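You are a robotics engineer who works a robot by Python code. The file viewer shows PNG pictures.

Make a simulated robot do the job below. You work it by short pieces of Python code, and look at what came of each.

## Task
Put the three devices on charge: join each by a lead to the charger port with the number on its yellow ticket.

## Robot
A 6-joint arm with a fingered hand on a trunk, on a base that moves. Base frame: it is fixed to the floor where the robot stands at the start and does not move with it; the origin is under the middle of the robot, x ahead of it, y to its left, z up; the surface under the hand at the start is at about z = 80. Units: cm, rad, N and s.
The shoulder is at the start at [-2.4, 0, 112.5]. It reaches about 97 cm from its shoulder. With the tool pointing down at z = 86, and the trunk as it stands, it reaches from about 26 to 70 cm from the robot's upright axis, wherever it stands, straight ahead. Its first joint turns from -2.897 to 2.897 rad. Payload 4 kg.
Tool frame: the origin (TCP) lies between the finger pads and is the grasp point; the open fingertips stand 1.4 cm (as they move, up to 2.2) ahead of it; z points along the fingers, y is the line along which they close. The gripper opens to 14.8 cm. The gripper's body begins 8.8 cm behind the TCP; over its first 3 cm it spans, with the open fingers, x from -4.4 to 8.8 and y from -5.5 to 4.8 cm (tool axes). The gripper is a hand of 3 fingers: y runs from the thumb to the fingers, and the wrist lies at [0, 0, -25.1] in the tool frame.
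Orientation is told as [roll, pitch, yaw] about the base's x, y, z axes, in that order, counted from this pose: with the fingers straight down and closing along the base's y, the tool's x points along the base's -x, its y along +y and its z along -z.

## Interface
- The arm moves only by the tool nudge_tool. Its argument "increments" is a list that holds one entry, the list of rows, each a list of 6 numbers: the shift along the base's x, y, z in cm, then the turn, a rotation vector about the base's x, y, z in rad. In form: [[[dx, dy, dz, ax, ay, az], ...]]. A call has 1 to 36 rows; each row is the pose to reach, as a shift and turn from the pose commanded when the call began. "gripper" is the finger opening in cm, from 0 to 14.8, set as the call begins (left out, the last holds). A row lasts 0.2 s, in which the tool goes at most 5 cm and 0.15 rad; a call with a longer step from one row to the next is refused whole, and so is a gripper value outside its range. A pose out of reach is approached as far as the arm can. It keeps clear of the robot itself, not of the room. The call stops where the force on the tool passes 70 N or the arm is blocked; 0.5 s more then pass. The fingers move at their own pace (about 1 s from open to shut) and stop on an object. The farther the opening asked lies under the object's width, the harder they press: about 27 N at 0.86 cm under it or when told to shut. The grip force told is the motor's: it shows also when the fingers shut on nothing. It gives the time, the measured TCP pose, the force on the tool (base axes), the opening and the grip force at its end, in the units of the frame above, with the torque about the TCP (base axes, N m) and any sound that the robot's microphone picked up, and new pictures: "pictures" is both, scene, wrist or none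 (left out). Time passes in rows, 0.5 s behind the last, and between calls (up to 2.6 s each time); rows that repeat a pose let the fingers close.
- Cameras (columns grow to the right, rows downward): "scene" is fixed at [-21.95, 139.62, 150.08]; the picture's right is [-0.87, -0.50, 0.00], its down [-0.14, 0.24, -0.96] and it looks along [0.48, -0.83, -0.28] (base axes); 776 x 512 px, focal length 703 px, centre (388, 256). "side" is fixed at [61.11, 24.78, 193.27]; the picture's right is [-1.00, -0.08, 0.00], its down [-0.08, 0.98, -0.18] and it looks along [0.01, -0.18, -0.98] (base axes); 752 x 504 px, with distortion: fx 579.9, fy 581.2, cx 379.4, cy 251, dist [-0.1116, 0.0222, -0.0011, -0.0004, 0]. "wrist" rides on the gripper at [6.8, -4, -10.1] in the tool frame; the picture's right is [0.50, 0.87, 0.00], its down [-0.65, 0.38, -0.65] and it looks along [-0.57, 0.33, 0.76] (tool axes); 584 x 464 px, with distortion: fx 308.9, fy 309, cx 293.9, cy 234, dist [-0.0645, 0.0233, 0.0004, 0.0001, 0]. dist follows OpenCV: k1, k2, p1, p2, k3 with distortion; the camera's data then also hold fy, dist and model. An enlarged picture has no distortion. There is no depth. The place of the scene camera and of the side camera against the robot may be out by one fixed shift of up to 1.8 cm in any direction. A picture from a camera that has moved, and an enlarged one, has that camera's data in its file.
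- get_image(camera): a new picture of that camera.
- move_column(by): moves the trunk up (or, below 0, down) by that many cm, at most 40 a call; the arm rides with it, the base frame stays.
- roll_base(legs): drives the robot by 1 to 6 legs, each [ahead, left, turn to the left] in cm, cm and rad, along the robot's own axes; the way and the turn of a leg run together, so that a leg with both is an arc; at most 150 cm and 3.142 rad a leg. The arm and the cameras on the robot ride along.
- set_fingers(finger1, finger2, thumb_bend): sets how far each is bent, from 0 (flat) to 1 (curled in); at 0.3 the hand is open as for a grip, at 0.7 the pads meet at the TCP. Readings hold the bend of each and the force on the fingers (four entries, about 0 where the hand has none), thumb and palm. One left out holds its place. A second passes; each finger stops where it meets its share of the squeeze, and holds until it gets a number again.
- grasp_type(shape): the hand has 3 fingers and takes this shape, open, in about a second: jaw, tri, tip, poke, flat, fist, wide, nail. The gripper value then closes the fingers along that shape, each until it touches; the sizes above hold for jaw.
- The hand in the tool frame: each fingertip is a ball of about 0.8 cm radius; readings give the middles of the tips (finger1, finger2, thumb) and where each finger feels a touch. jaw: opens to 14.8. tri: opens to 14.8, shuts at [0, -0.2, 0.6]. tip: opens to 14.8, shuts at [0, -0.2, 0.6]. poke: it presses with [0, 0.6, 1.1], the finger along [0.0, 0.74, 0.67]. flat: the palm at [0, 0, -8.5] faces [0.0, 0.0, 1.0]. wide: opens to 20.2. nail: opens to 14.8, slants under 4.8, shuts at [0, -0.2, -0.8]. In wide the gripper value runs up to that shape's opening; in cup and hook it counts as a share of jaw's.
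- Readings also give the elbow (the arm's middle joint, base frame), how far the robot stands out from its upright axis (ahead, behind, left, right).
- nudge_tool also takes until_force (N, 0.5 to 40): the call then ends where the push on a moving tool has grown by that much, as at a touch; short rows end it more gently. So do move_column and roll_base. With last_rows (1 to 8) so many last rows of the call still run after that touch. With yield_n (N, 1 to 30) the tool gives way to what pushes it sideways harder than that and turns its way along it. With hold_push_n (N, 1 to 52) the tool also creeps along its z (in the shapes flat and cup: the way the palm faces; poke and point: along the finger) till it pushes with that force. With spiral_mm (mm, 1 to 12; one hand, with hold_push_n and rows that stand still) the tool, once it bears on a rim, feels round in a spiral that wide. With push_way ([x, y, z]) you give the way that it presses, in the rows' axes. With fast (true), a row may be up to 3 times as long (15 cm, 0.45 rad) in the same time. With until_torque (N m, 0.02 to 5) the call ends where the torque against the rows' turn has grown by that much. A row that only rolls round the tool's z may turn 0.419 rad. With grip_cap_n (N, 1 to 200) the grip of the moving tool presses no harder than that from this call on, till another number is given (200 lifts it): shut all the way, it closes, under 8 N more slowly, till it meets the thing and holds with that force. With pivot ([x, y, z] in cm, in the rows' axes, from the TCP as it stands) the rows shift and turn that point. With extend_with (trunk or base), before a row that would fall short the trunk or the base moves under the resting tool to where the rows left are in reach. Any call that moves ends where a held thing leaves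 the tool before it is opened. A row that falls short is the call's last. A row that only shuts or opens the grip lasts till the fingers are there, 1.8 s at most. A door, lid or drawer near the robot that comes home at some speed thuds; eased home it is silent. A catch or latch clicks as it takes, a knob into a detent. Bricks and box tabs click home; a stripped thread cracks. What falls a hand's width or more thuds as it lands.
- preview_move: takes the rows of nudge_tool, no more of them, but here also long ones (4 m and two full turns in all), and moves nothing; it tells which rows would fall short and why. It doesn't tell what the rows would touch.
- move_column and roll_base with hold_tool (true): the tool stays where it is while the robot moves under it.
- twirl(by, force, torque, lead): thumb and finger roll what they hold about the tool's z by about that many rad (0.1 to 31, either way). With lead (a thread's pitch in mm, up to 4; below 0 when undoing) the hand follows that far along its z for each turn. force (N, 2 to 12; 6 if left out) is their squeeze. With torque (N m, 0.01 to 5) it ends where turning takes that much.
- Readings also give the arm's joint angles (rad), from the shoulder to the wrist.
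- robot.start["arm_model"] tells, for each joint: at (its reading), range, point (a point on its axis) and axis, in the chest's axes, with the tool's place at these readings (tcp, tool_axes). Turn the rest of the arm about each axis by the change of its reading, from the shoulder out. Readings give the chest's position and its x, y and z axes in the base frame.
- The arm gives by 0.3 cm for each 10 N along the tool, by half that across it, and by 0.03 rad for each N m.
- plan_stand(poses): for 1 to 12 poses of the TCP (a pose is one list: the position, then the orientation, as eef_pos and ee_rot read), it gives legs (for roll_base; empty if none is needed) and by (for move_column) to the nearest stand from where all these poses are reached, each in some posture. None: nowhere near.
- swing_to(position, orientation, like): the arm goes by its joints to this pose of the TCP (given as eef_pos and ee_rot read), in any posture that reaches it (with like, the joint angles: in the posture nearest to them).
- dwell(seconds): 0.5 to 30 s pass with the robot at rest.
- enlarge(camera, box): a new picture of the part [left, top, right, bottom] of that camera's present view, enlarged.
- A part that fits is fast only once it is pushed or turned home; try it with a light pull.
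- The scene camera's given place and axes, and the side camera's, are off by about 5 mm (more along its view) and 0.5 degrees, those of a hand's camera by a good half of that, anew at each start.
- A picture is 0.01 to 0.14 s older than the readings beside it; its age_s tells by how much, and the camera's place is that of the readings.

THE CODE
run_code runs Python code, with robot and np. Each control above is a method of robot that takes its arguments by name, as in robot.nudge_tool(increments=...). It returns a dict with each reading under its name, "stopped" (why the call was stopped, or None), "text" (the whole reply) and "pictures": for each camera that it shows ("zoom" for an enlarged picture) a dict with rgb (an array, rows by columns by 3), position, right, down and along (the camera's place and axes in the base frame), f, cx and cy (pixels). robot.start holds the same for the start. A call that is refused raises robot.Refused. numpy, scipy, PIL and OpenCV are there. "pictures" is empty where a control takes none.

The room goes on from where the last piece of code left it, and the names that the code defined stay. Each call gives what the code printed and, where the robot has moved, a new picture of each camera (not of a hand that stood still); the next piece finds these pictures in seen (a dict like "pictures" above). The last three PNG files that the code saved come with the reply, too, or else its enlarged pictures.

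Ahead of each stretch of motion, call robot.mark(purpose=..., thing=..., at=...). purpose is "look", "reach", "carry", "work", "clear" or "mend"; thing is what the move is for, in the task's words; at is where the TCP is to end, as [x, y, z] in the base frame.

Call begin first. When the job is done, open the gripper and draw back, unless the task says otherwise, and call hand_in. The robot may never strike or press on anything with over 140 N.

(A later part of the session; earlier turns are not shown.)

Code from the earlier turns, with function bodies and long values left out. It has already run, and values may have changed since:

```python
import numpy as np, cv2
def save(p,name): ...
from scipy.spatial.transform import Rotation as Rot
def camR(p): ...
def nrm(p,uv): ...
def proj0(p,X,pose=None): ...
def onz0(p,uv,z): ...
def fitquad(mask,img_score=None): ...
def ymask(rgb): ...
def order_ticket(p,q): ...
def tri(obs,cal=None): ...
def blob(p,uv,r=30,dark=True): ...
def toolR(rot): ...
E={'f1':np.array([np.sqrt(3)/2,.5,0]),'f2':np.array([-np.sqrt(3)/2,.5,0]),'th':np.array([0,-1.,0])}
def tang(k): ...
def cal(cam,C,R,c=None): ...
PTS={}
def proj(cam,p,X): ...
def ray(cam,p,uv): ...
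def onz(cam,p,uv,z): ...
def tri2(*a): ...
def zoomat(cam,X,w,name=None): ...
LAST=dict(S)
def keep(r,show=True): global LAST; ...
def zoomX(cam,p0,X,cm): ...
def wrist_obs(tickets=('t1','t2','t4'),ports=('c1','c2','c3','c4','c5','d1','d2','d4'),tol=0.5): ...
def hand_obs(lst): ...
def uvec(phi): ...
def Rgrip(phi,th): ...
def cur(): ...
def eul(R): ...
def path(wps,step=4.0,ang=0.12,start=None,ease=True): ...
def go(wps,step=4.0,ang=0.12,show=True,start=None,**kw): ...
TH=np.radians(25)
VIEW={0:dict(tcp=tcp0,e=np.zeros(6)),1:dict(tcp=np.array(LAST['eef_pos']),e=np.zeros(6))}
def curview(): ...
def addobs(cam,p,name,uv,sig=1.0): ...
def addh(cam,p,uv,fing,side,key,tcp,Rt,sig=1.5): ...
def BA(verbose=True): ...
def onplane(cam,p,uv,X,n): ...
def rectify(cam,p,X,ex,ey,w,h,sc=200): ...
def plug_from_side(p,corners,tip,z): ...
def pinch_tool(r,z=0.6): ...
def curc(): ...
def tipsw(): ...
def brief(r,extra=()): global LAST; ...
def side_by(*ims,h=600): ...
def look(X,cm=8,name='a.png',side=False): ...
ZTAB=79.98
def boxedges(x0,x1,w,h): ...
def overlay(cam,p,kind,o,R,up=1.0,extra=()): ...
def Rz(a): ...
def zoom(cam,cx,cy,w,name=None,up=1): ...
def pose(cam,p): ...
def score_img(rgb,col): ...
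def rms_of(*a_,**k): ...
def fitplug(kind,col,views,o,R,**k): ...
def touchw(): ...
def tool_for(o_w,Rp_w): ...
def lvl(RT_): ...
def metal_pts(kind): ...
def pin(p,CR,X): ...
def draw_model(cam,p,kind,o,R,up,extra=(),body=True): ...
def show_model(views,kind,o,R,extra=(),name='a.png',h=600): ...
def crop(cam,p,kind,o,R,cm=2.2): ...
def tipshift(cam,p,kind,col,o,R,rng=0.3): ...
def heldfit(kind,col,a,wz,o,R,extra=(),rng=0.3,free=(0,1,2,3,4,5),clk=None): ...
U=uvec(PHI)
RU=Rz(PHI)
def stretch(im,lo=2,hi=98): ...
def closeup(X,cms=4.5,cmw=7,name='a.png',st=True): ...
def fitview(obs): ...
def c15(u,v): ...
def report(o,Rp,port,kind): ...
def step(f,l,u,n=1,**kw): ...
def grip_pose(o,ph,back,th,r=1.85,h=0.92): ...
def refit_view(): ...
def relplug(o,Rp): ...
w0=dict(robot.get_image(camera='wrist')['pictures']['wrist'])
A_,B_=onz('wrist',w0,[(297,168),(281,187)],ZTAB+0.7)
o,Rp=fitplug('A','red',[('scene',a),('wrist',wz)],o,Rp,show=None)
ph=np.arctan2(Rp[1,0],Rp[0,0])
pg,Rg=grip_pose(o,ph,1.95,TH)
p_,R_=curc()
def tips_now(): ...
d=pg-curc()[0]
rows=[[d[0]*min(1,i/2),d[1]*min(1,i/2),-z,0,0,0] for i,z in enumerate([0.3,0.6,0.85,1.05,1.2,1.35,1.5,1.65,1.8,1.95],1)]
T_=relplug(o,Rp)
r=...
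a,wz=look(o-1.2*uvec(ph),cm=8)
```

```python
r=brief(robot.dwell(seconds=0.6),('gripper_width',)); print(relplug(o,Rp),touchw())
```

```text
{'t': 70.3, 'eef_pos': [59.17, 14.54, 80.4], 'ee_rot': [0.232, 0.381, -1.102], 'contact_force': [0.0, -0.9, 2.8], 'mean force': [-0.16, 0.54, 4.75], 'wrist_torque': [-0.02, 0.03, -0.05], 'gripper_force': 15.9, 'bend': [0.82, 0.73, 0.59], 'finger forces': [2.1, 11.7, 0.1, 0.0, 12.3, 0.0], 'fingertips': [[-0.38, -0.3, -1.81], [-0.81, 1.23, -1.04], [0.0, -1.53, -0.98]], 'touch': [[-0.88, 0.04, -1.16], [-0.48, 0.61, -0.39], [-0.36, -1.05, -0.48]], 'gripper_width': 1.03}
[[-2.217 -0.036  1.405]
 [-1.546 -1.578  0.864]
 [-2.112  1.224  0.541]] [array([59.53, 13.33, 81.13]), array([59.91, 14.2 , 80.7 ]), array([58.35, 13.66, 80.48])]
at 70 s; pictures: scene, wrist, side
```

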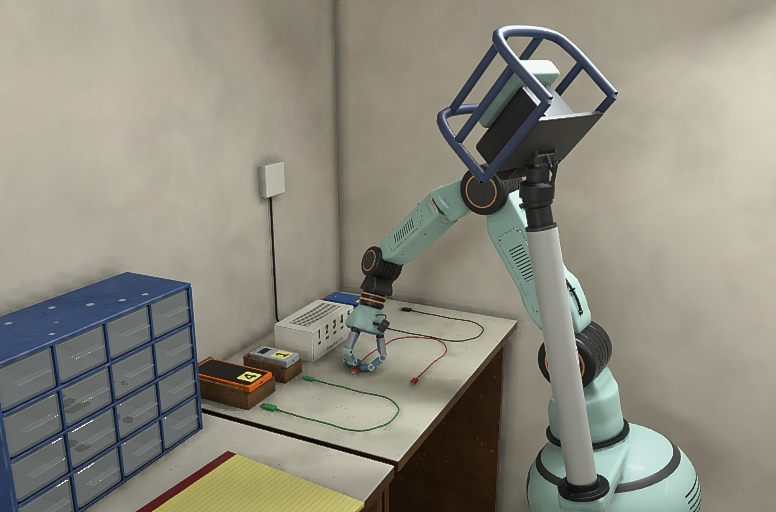

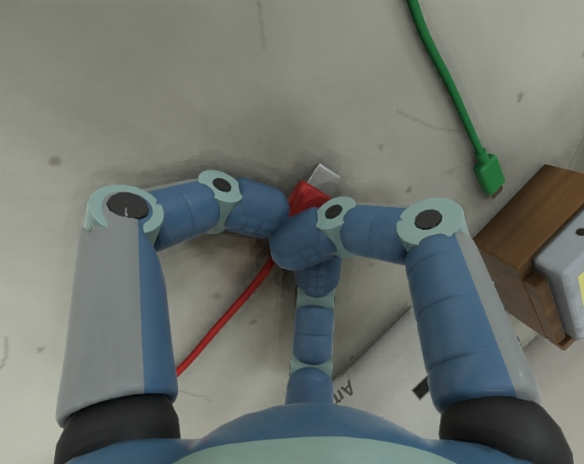

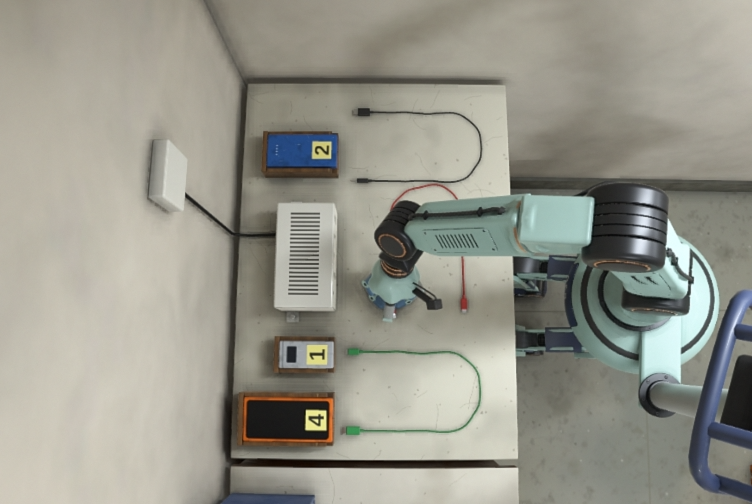

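```python
print((tips_now()-o)@Rp)
a,wz=look(o-0.8*uvec(ph),cm=8)
```

```text
[[-2.07   0.061  1.175]
 [-1.337 -1.376  0.764]
 [-1.983  1.279  0.382]]
at 70 s; pictures: scene, wrist, side, a.png
```

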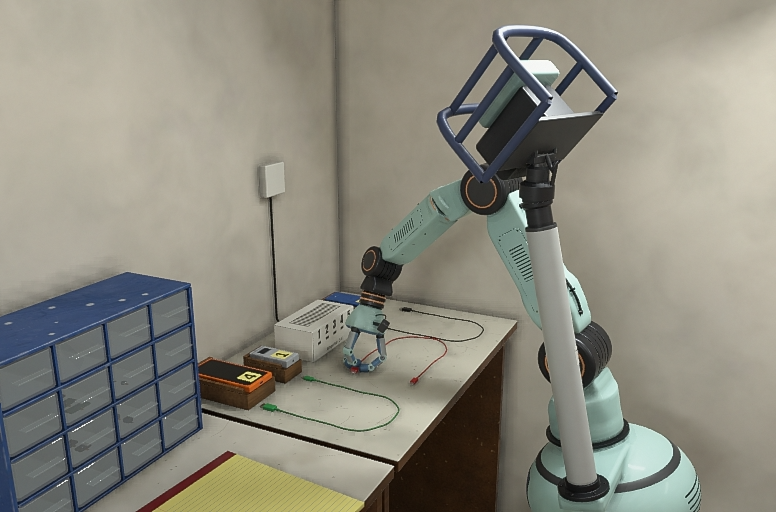

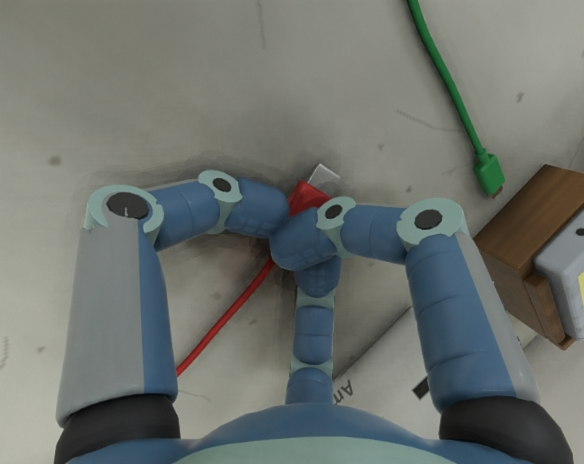

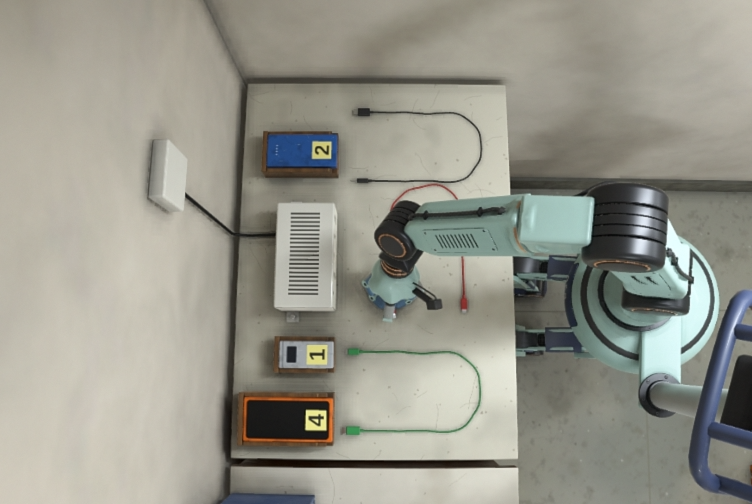

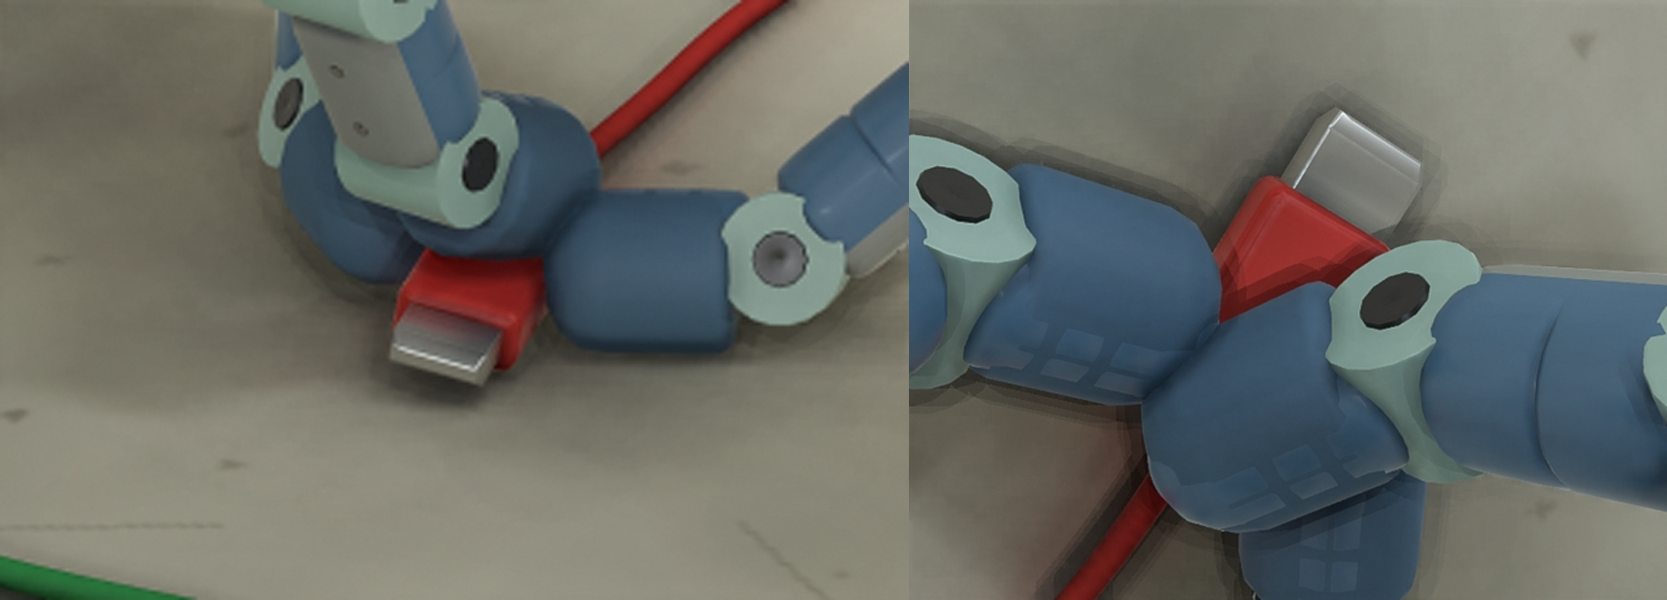

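```python
r=brief(robot.set_fingers(finger1=0.0)); print(relplug(o,Rp))
robot.mark(purpose='carry',thing="red lead's big plug",at=[68.0,9.6,84.3])
r=brief(robot.nudge_tool(increments=[[[0,0,z,0,0,0] for z in (0.15,0.35,0.7,1.3,2.1,3.0,3.8,4.3,4.5)]])); print(tipsw(),touchw())
o2=o+[-0.5,0,np.array(LAST['eef_pos'])[2]-80.4]
a,wz=look(o2-1.0*uvec(ph),cm=7)
```

```text
{'t': 71.8, 'eef_pos': [59.09, 14.45, 80.47], 'ee_rot': [0.229, 0.379, -1.101], 'contact_force': [0.2, 0.4, 3.6], 'mean force': [0.08, -0.3, 3.82], 'wrist_torque': [0.0, 0.03, 0.02], 'gripper_force': 16.8, 'bend': [0.78, 0.73, 0.59], 'finger forces': [6.8, 13.6, 0.0, 0.0, 12.6, 0.0], 'fingertips': [[0.32, 0.16, -1.4], [-0.81, 1.16, -0.85], [-0.05, -1.51, -0.93]], 'touch': [[-0.53, 0.16, -0.68], [-0.64, 0.66, -0.31], [-0.42, -1.01, -0.24]]}
[[-1.379 -0.024  1.461]
 [-1.588 -1.447  0.748]
 [-2.219  1.25   0.557]]
{'t': 74.0, 'eef_pos': [59.03, 14.54, 84.78], 'ee_rot': [0.23, 0.38, -1.1], 'contact_force': [0.4, 0.2, 0.7], 'wrist_torque': [-0.02, 0.01, -0.01], 'gripper_force': 13.8, 'bend': [0.59, 0.74, 0.59], 'finger forces': [0.0, 14.0, 0.0, 0.0, 14.2, 0.1], 'fingertips': [[2.64, 1.45, 0.04], [-0.63, 1.11, -1.02], [0.05, -1.57, -0.84]], 'touch': [None, [-0.41, 0.44, -0.32], [-0.36, -1.12, -0.41]]}
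[[59.233 17.273 86.03 ]
 [60.261 13.991 85.704]
 [57.553 13.649 85.226]] [None, array([59.59, 14.23, 85.01]), array([58.15, 13.66, 84.78])]
at 74 s; pictures: scene, wrist, side, a.png
```

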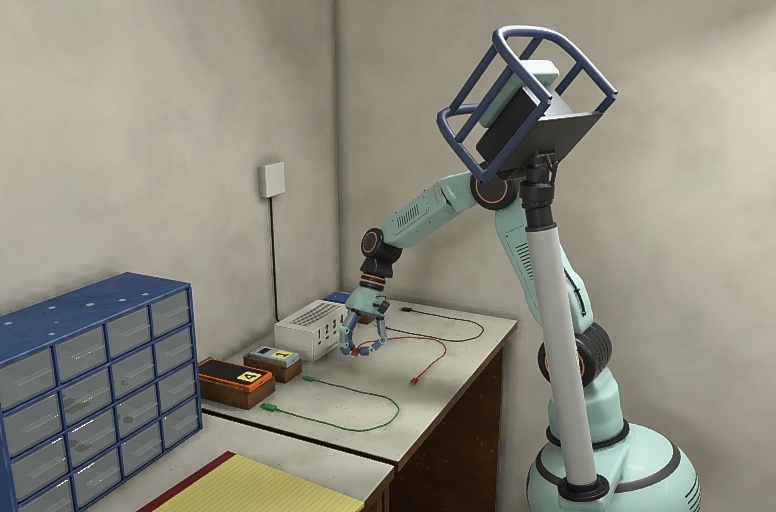

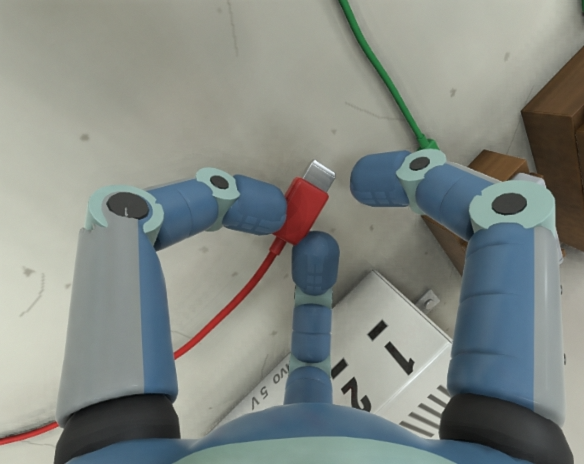

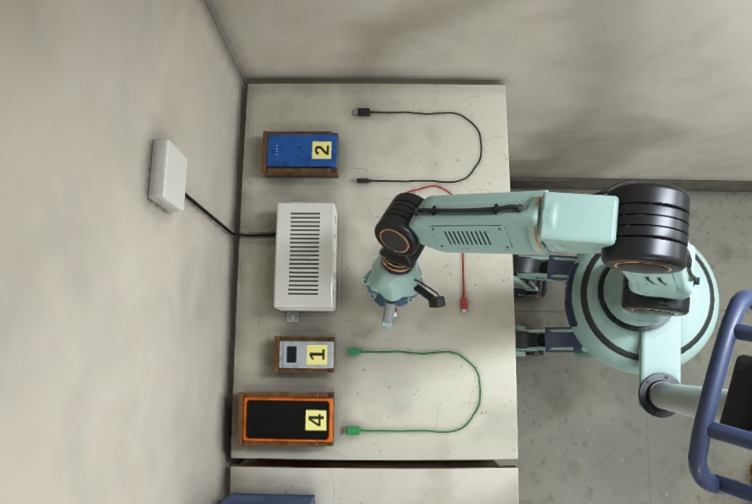

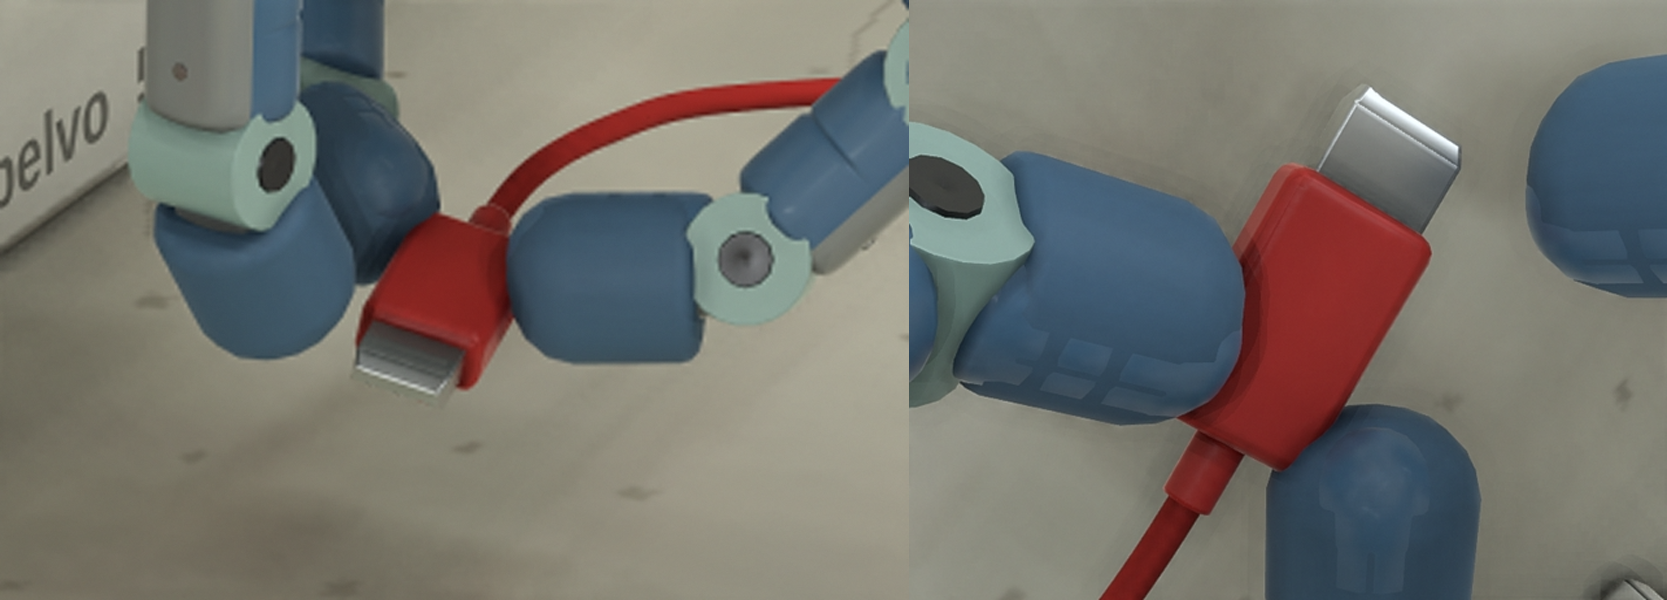

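```python
wrist_obs(tickets=(),ports=('c1',),tol=0.7); refit_view()
def c600(p,u,v,off=0): return (np.array([u-off,v])+0.5)*p['rgb'].shape[0]/600-0.5
tipP,e1=tri2(('scene',a,c600(a,397,384)),('wrist',wz,c600(wz,1413,116,909)))
relP,e2=tri2(('scene',a,c600(a,492,214)),('wrist',wz,c600(wz,1188,505,909)))
ax=tipP-relP; print(np.linalg.norm(ax),e1,e2); ax/=np.linalg.norm(ax)
def Rfrom(ax,roll=0): return Rot.from_euler('xyz',[roll,-np.arcsin(ax[2]),np.arctan2(ax[1],ax[0])]).as_matrix()
o2,R2=fitplug('A','red',[('scene',a),('wrist',wz)],tipP-0.9*ax,Rfrom(ax,-0.12),show=None); show_model([('scene',a),('wrist',wz)],'A',o2,R2)
print(relplug(o2,R2)); print([R2.T@(t+VIEW[curview()]['e'][:3]-o2) for t in touchw()[1:]])
```

```text
[('c1', array([0.01, 0.09]), np.float64(1.17))]
view e [-0.034  0.045 -0.056  0.     0.     0.   ] res [-0.    -0.002]
4.198857986316124 [array([-0.1, -0.1]), array([-0.1, -0.1])] [array([0.9, 0.6]), array([1.1, 0.7])]
plug o [58.333 15.762 84.668] roll,pitch(+ = nose down),yaw [  3.7   7.3 105.5] rms [(34, 0.034), (68, 0.01)]
[[ 1.094 -1.154  1.533]
 [-2.274 -1.318  0.784]
 [-1.826  1.351  0.189]]
[array([-1.781, -0.776,  0.112]), array([-1.916,  0.745, -0.235])]
at 74 s; pictures: a.png
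```

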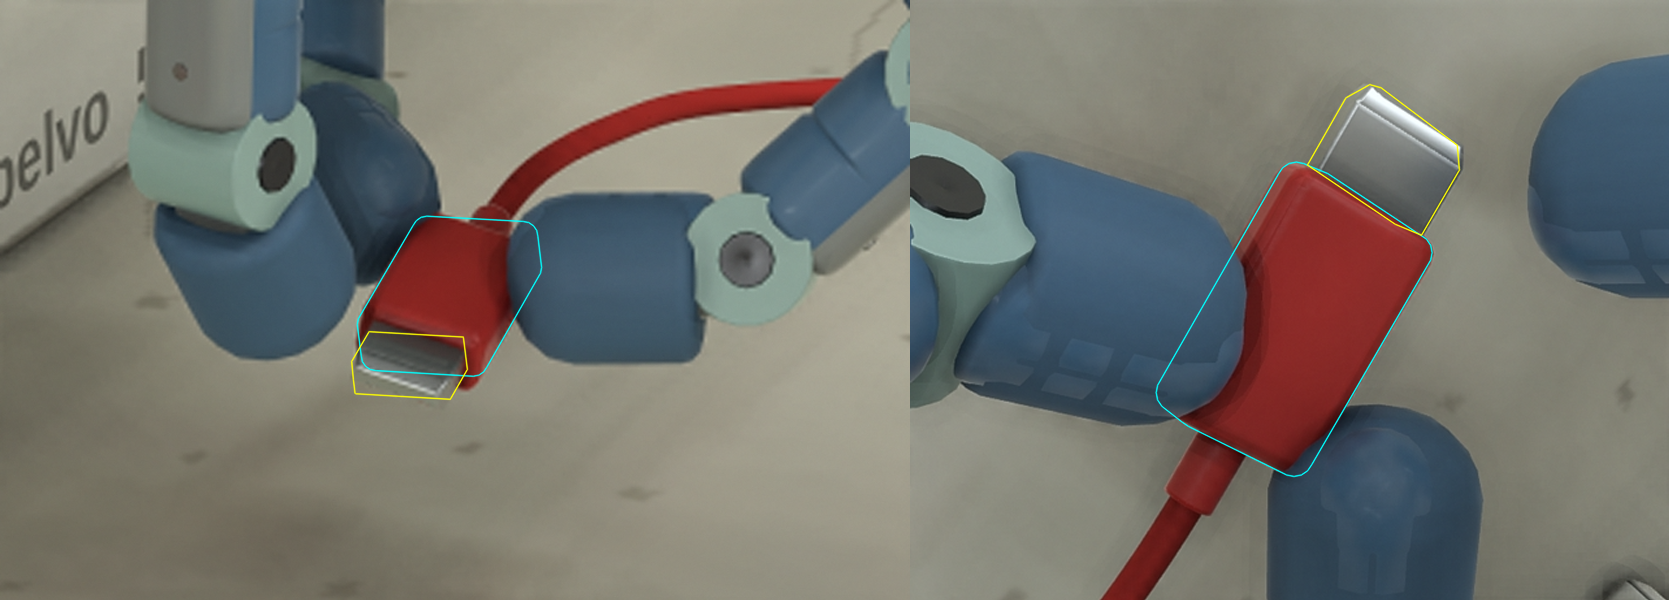

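```python
ck=[('scene',a,[0.7,-0.6,0.225],c600(a,359,366)),('scene',a,[0.7,0.6,0.225],c600(a,437,392)),
    ('wrist',wz,[0.7,0.6,0.225],c600(wz,1359,102,909)),('wrist',wz,[0.7,-0.6,0.225],c600(wz,1458,166,909)),
    ('scene',a,[-3.3,0,0],c600(a,492,216)),('wrist',wz,[-3.3,0,0],c600(wz,1188,505,909))]
o2,R2=fitplug('A','red',[('wrist',wz)],tipP-0.9*ax,Rfrom(ax,-0.2),clicks=ck,show=None); show_model([('scene',a),('wrist',wz)],'A',o2,R2)
print(relplug(o2,R2)); print([R2.T@(t+VIEW[curview()]['e'][:3]-o2) for t in touchw()[1:]])
p_,R_=curc(); oT=R_.T@(o2-p_); RT=R_.T@R2
pt,Rt_=tool_for(PTS['c2'],RU); print('tool at home',pt-PTS['c2'],'z axis',Rt_[:,2]@RU, eul(Rt_))
for nm,X in dict(f1tip=E['f1']*11.2+[0,0,-1.4],f1tip12=E['f1']*10.3+[0,0,-0.75],f1j2=E['f1']*7.6+[0,0,-5.7],thj2=E['th']*5.5+[0,0,-3.6],thj3=E['th']*3.8+[0,0,-1.4],f2j2=E['f2']*5.3+[0,0,-4.3],cam=np.array([6.8,-4,-10.1])).items():
    print(nm,(pt+Rt_@X-PTS['c2'])@RU)
```

```text
plug o [58.441 15.771 84.476] roll,pitch(+ = nose down),yaw [ -9.4   9.6 104.2] rms [(68, 0.012)]
[[ 1.047 -1.378  1.491]
 [-2.285 -1.418  0.579]
 [-1.876  1.322  0.613]]
[array([-1.779, -0.733,  0.066]), array([-1.936,  0.824,  0.061])]
tool at home [-1.286 -0.345 -0.009] z axis [ 0.547 -0.006 -0.837] [ 0.082  0.574 -2.926]
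f1tip [ 6.524 -4.661  6.815]
f1tip12 [ 6.189 -4.309  5.817]
f1j2 [ 1.407 -3.216  8.597]
thj2 [-3.803  5.234  2.624]
thj3 [-2.437  3.534  0.9  ]
f2j2 [-7.226 -3.395  1.28 ]
cam [-1.563  4.58  11.86 ]
at 74 s; pictures: a.png
```

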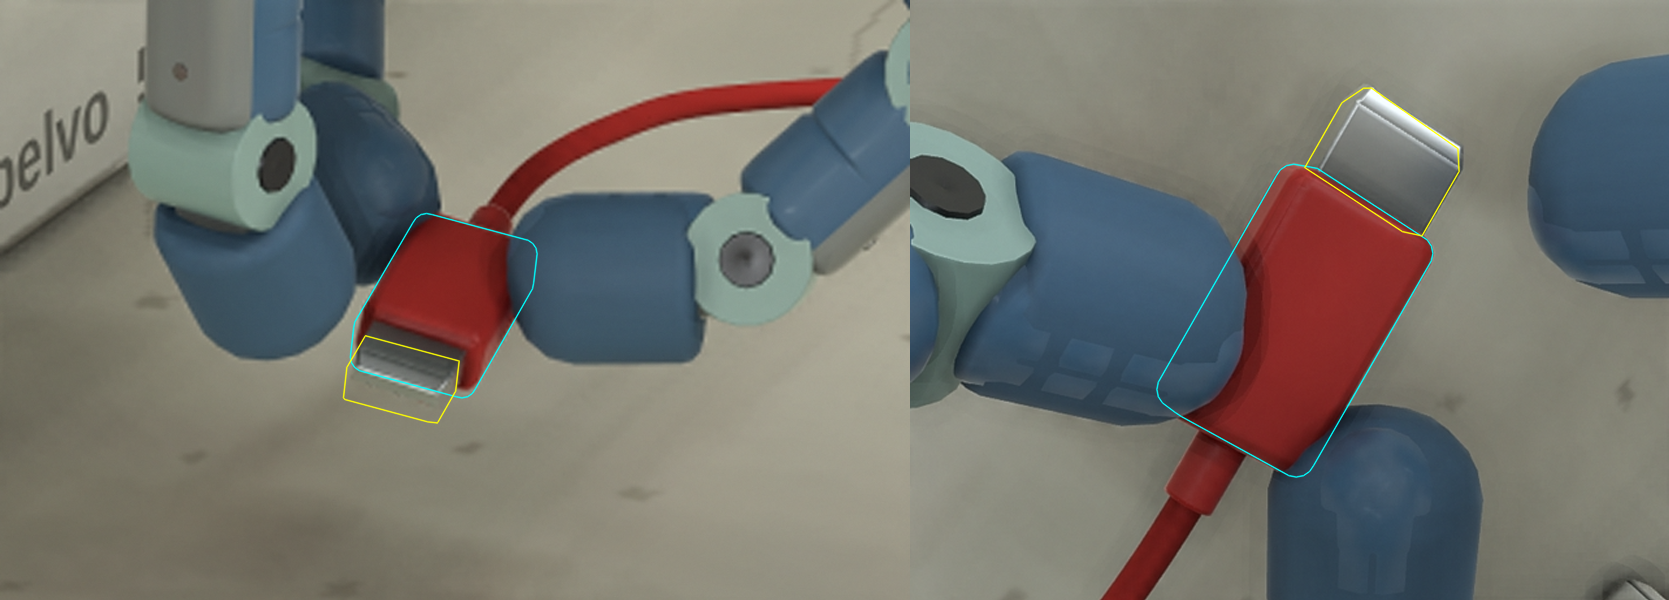

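```python
ck[0]=('scene',a,[0.9,-0.53,0.095],c600(a,359,366)); ck[1]=('scene',a,[0.9,0.53,0.095],c600(a,437,392))
o2,R2=fitplug('A','red',[('wrist',wz)],tipP-0.9*ax,Rfrom(ax,-0.2),clicks=ck,show=None); show_model([('scene',a),('wrist',wz)],'A',o2,R2)
print(relplug(o2,R2)); print([R2.T@(t+VIEW[curview()]['e'][:3]-o2) for t in touchw()[1:]])
p_,R_=curc(); oT=R_.T@(o2-p_); RT=R_.T@R2
def clearance(port):
    pt,Rt_=tool_for(PTS[port],RU); print('tool at home',pt-PTS[port],'z axis',Rt_[:,2]@RU, eul(Rt_))
    for nm,X in dict(f1tip=E['f1']*11.2+[0,0,-1.4],f1tip12=E['f1']*10.3+[0,0,-0.75],f1tip26=E['f1']*8.8+[0,0,-0.25],thj2=E['th']*5.5+[0,0,-3.6],thj3=E['th']*3.8+[0,0,-1.4],f2j2=E['f2']*5.3+[0,0,-4.3],f2j3=E['f2']*3.6+[0,0,-1.5],cam=np.array([6.8,-4,-10.1])).items():
        print(nm,(pt+Rt_@X-PTS[port])@RU,end='; ')
    p_,R_=cur(); print(robot.preview_move(increments=[[list(np.r_[pt-p_,Rot.from_matrix(Rt_@R_.T).as_rotvec()])]])['text'])
clearance('c2')
```

```text
plug o [58.315 15.736 84.67 ] roll,pitch(+ = nose down),yaw [-12.7   5.8 106.9] rms [(67, 0.021)]
[[ 1.118 -1.588  1.101]
 [-2.27  -1.467  0.44 ]
 [-1.764  1.251  0.615]]
[array([-1.779, -0.766, -0.065]), array([-1.881,  0.793,  0.039])]
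tool at home [-1.273 -0.388 -0.145] z axis [ 0.485  0.032 -0.874] [-0.001  0.507 -3.002]
f1tip [ 6.847 -5.379  5.785]; f1tip12 [ 6.453 -4.953  4.839]; f1tip26 [ 5.513 -4.262  3.772]; thj2 [-3.4    5.081  3.007]; thj3 [-2.223  3.456  1.082]; f2j2 [-7.215 -3.332  1.382]; f2j3 [-4.628 -2.311 -0.35 ]; cam [-0.521  3.757 11.99 ]; every row is in reach
fingertips at the last pose, as now bent (base frame): [[71.3, 8.2, 85.3], [67.8, 8.1, 84.6], [68.1, 10.9, 84.7]]
at 74 s; pictures: scene, wrist, side, a.png
```

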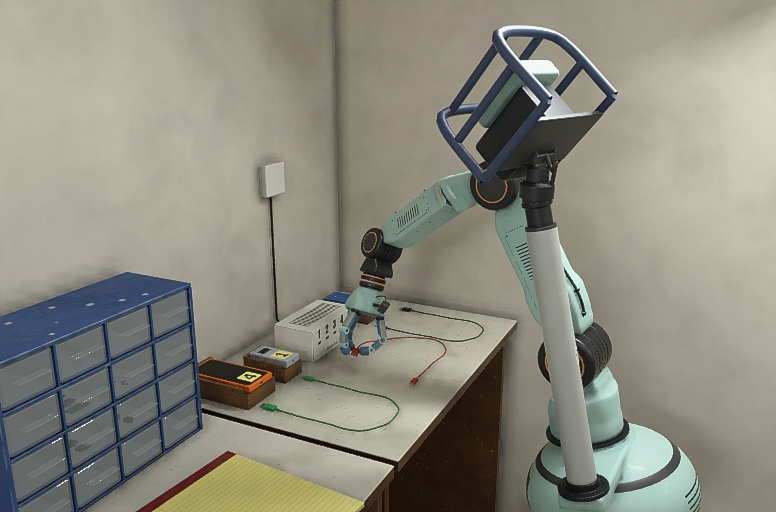

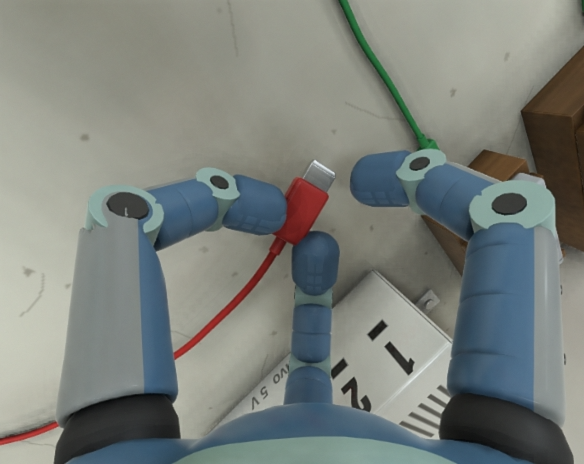

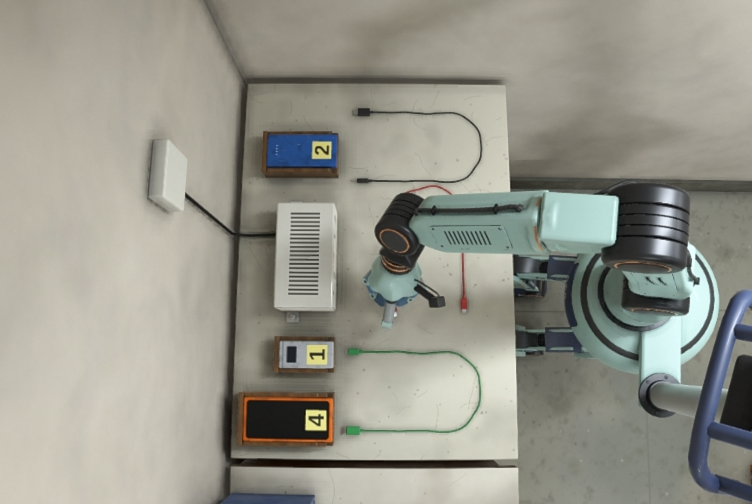

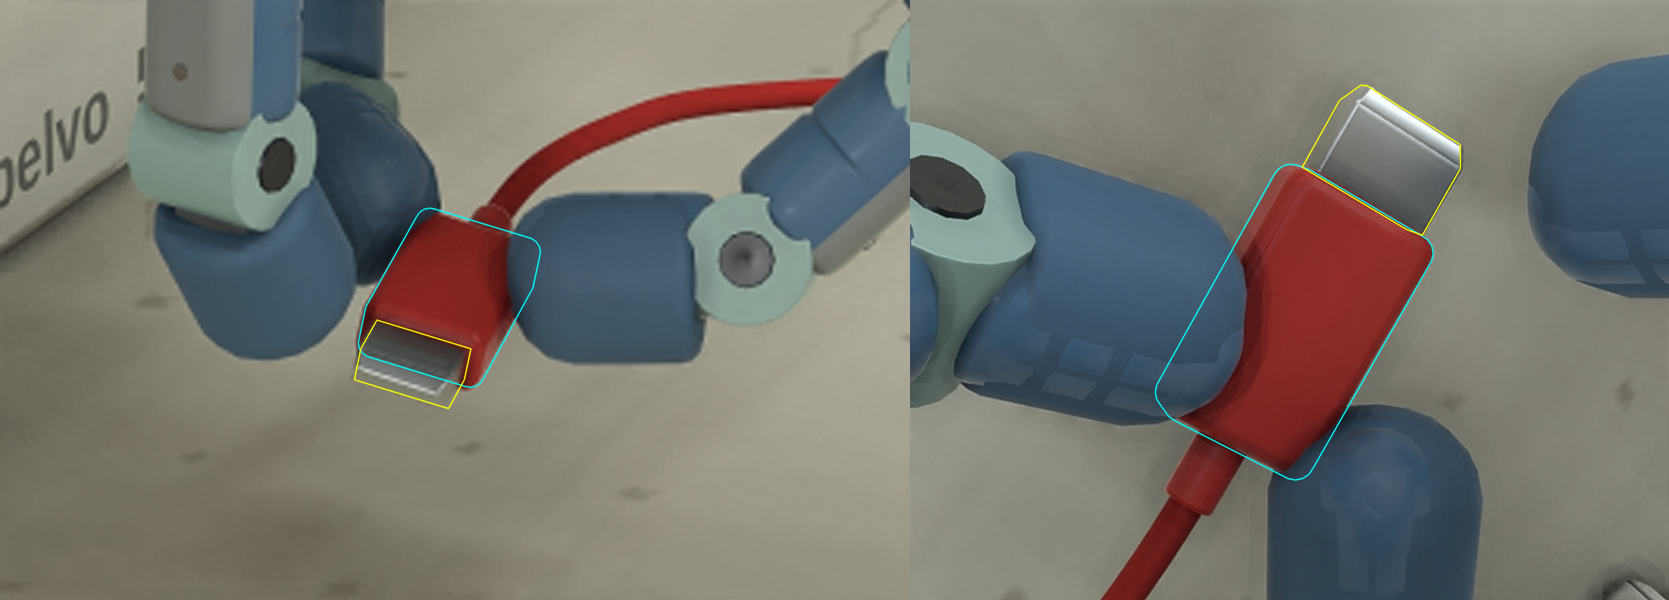

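```python
def slerpR(Ra,Rb,s): return Rot.from_rotvec(s*Rot.from_matrix(Rb@Ra.T).as_rotvec()).as_matrix()@Ra
r=brief(robot.set_fingers(finger1=0.0))
p_,R_=cur()
pt,Rt_=tool_for(PTS['c2']-8.3*U+[0,0,0.6],RU)
r=go([(p_+0.5*(pt-p_),slerpR(R_,Rt_,0.5))],step=1.5,ang=0.1,show=False); brief(r)
r=brief(robot.set_fingers(finger1=0.0))
r=go([(pt,Rt_)],step=1.5,ang=0.1,show=False); brief(r,('joint angles',))
print(tipsw())
```

```text
{'t': 75.2, 'eef_pos': [59.04, 14.54, 84.77], 'ee_rot': [0.23, 0.38, -1.1], 'contact_force': [0.3, 0.1, 0.7], 'mean force': [-0.02, 0.0, -0.18], 'wrist_torque': [0.04, 0.01, -0.01], 'gripper_force': 13.7, 'bend': [0.36, 0.74, 0.6], 'finger forces': [0.1, 13.8, 0.1, 0.0, 14.0, 0.0], 'fingertips': [[6.05, 3.5, 0.14], [-0.63, 1.11, -1.02], [-0.04, -1.71, -0.83]], 'touch': [None, [-0.39, 0.37, -0.36], [-0.31, -1.13, -0.43]]}
{'t': 77.9, 'eef_pos': [59.7, 11.67, 84.68], 'ee_rot': [0.156, 0.502, -2.027], 'contact_force': [-0.4, 0.2, -0.1], 'wrist_torque': [0.02, 0.03, 0.03], 'gripper_force': 14.6, 'bend': [0.34, 0.74, 0.59], 'finger forces': [0.0, 14.3, 0.0, 0.0, 14.9, 0.0], 'fingertips': [[6.5, 3.68, 0.07], [-0.63, 1.11, -1.02], [0.04, -1.67, -0.83]], 'touch': [None, [-0.4, 0.55, -0.31], [-0.28, -1.14, -0.31]]}
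{'t': 78.9, 'eef_pos': [59.69, 11.67, 84.68], 'ee_rot': [0.153, 0.499, -2.027], 'contact_force': [-0.8, 0.7, 0.8], 'mean force': [-0.01, 0.03, 0.05], 'wrist_torque': [0.0, -0.03, -0.02], 'gripper_force': 12.8, 'bend': [0.23, 0.76, 0.58], 'finger forces': [0.1, 12.1, 0.0, 0.0, 13.6, 0.1], 'fingertips': [[7.83, 4.5, -0.34], [-0.54, 0.8, -1.4], [-0.12, -1.69, -0.58]], 'touch': [None, [-0.24, 0.04, -0.7], [0.18, -1.22, 0.11]]}
{'t': 81.7, 'eef_pos': [60.54, 8.8, 84.57], 'ee_rot': [0.003, 0.511, -3.0], 'contact_force': [-0.3, 0.6, -0.3], 'wrist_torque': [0.01, 0.04, 0.01], 'gripper_force': 11.4, 'bend': [0.22, 0.84, 0.62], 'finger forces': [0.0, 10.9, 0.0, 0.0, 12.7, 0.0], 'fingertips': [[7.87, 4.61, -0.26], [0.06, -0.28, -2.31], [0.01, -1.41, -0.67]], 'touch': [None, [-0.29, -0.32, -1.54], [-0.23, -0.85, -0.17]], 'joint angles': [-0.005, -0.047, 0.0, 2.182, 0.23, 0.279, 1.227]}
[[67.854  5.187 88.658]
 [59.433  8.932 86.614]
 [60.027 10.153 85.156]]
at 82 s; pictures: scene, wrist, side
```

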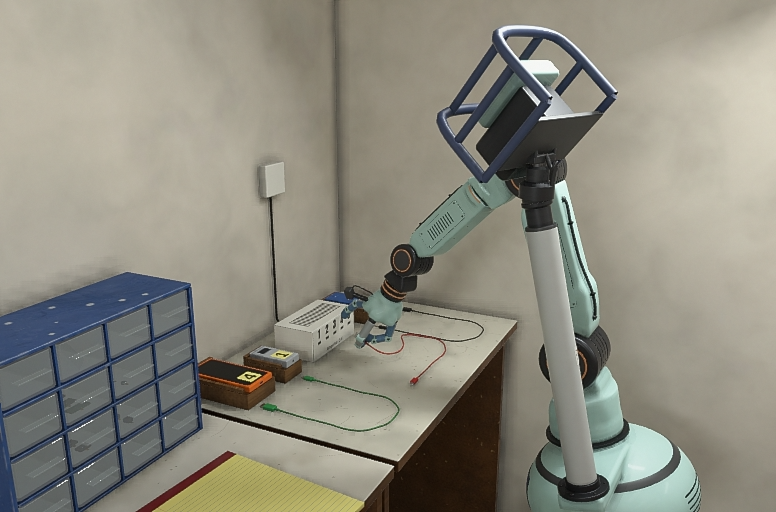

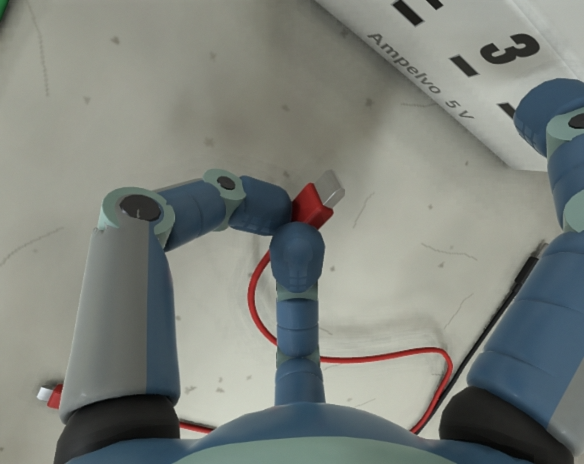

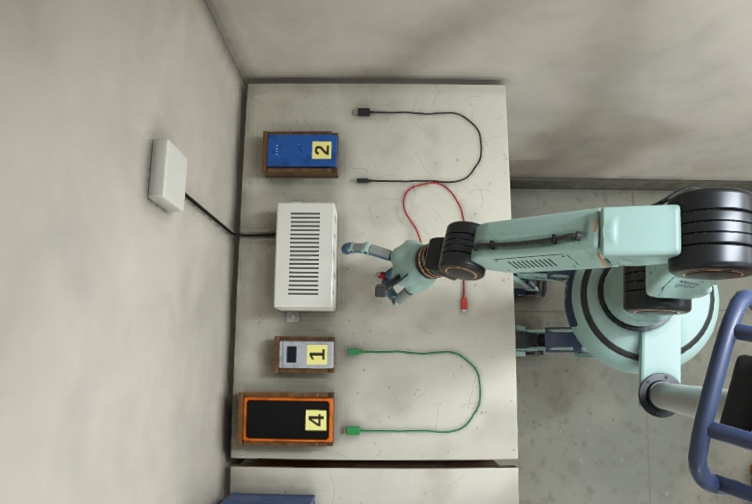

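```python
wrist_obs(tickets=(),ports=('c2','c3','c4'),tol=0.7); refit_view()
print((tips_now()-cur()[0])@cur()[1])
a,wz=look(np.array(LAST['eef_pos'])+[0,0,0.8],cm=8)
```

```text
[('c2', array([-0.16,  0.28]), np.float64(1.07)), ('c3', array([-0.17,  0.25]), np.float64(1.04)), ('c4', 'no')]
view e [ 0.205  0.053  0.109  0.    -0.     0.   ] res [ 0.005 -0.003 -0.003 -0.   ]
[[ 7.834  4.689 -0.329]
 [ 0.07  -0.253 -2.404]
 [-0.048 -1.276 -0.868]]
at 82 s; pictures: scene, wrist, side, a.png
```

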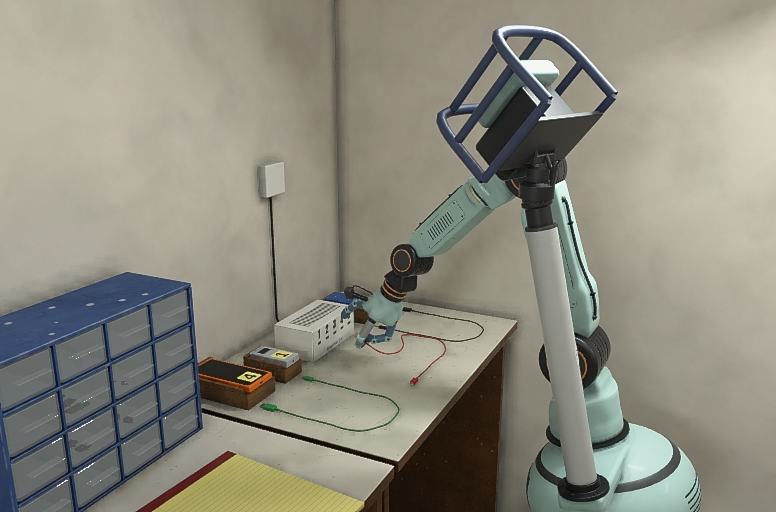

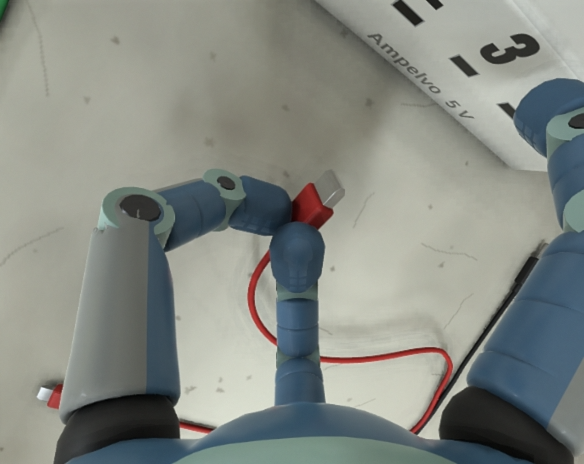

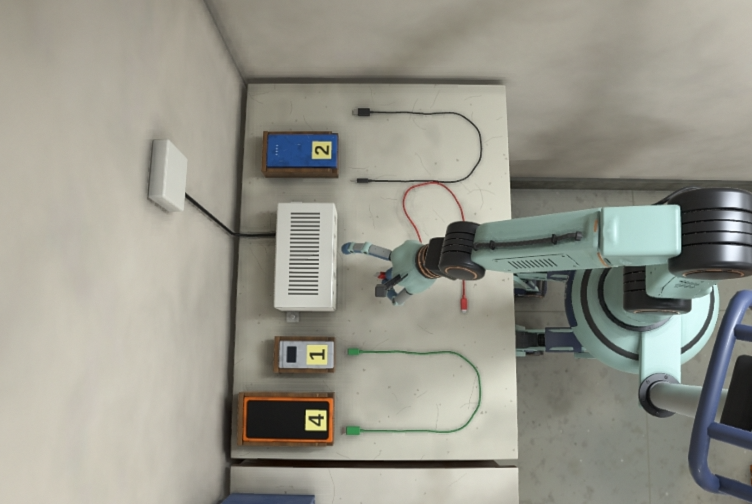

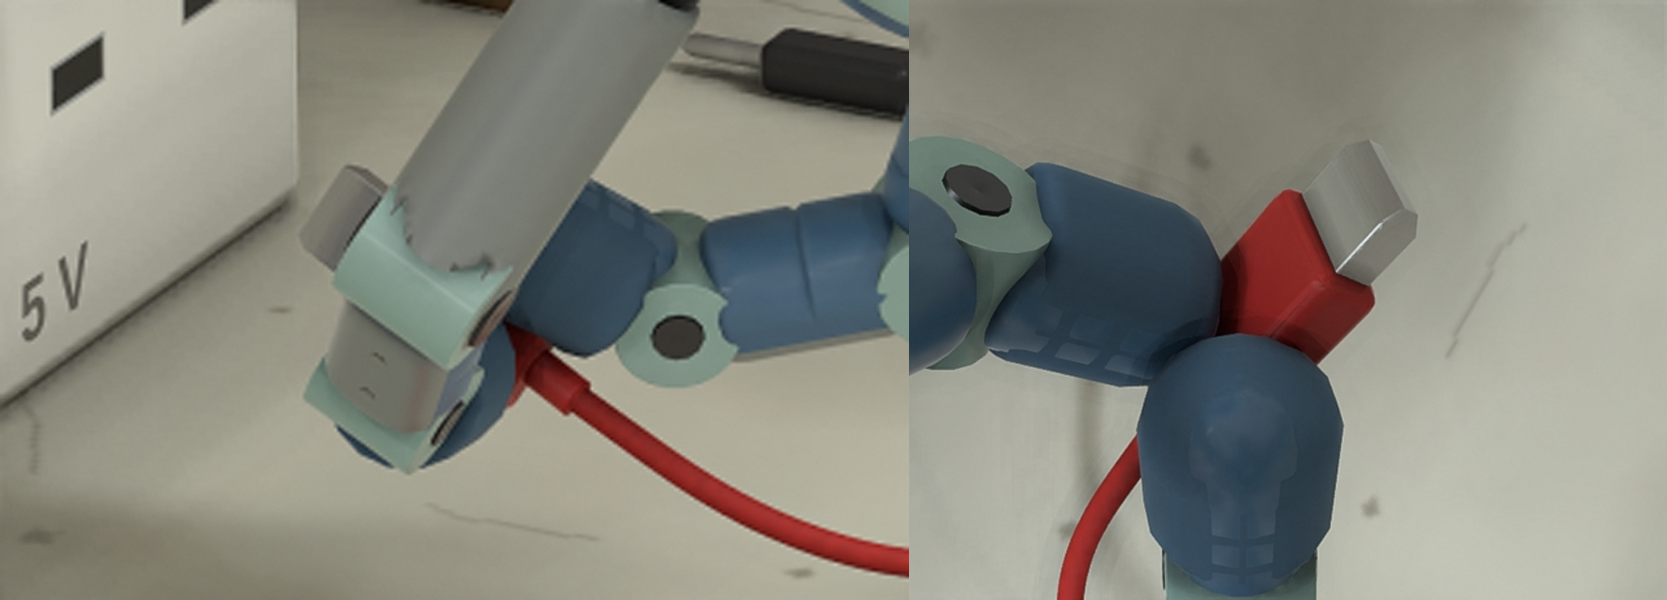

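```python
robot.mark(purpose='mend',thing="red lead's big plug",at=[58.8,13.8,80.7])
Rn=Rgrip(np.radians(72),TH)
r=go([(np.array([58.8,13.8,81.6]),Rn)],step=1.5,ang=0.13,show=False); brief(r)
if not r['stopped']:
    r=brief(robot.nudge_tool(increments=[[[0,0,-0.2*i,0,0,0] for i in range(1,9)]],until_force=2.5))
print(tipsw(),touchw())
a,wz=look(np.array(LAST['eef_pos'])+[0,0,0.5],cm=9)
```

```text
{'t': 85.0, 'eef_pos': [58.66, 13.77, 81.76], 'ee_rot': [0.224, 0.368, -1.322], 'contact_force': [-0.1, -0.3, -0.7], 'wrist_torque': [0.0, 0.03, 0.01], 'gripper_force': 11.7, 'bend': [0.22, 0.84, 0.62], 'finger forces': [0.0, 10.6, 0.1, 0.1, 12.7, 0.0], 'fingertips': [[7.87, 4.61, -0.26], [0.06, -0.28, -2.31], [0.01, -1.37, -0.87]], 'touch': [None, [-0.34, -0.2, -1.52], [-0.18, -0.79, -0.06]]}
{'t': 87.0, 'eef_pos': [58.7, 13.72, 80.62], 'ee_rot': [0.224, 0.37, -1.324], 'contact_force': [0.5, -0.5, 0.2], 'wrist_torque': [-0.02, 0.0, 0.02], 'gripper_force': 12.2, 'bend': [0.22, 0.84, 0.62], 'finger forces': [0.1, 10.9, 0.0, 0.0, 12.5, 0.0], 'fingertips': [[7.87, 4.61, -0.26], [0.1, -0.32, -2.32], [0.01, -1.37, -0.87]], 'touch': [None, [-0.43, -0.17, -1.51], [-0.09, -0.8, -0.09]], 'stopped': "stopped in row 8: the force on the tool changed by as much as was asked; the commanded pose now lies on the row's line, as far along as the tool got"}
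[[61.323 21.471 84.657]
 [58.068 12.84  82.699]
 [57.263 13.165 81.131]] [None, array([58.44, 12.71, 81.8 ]), array([57.94, 13.47, 80.5 ])]
at 87 s; pictures: scene, wrist, side, a.png
```

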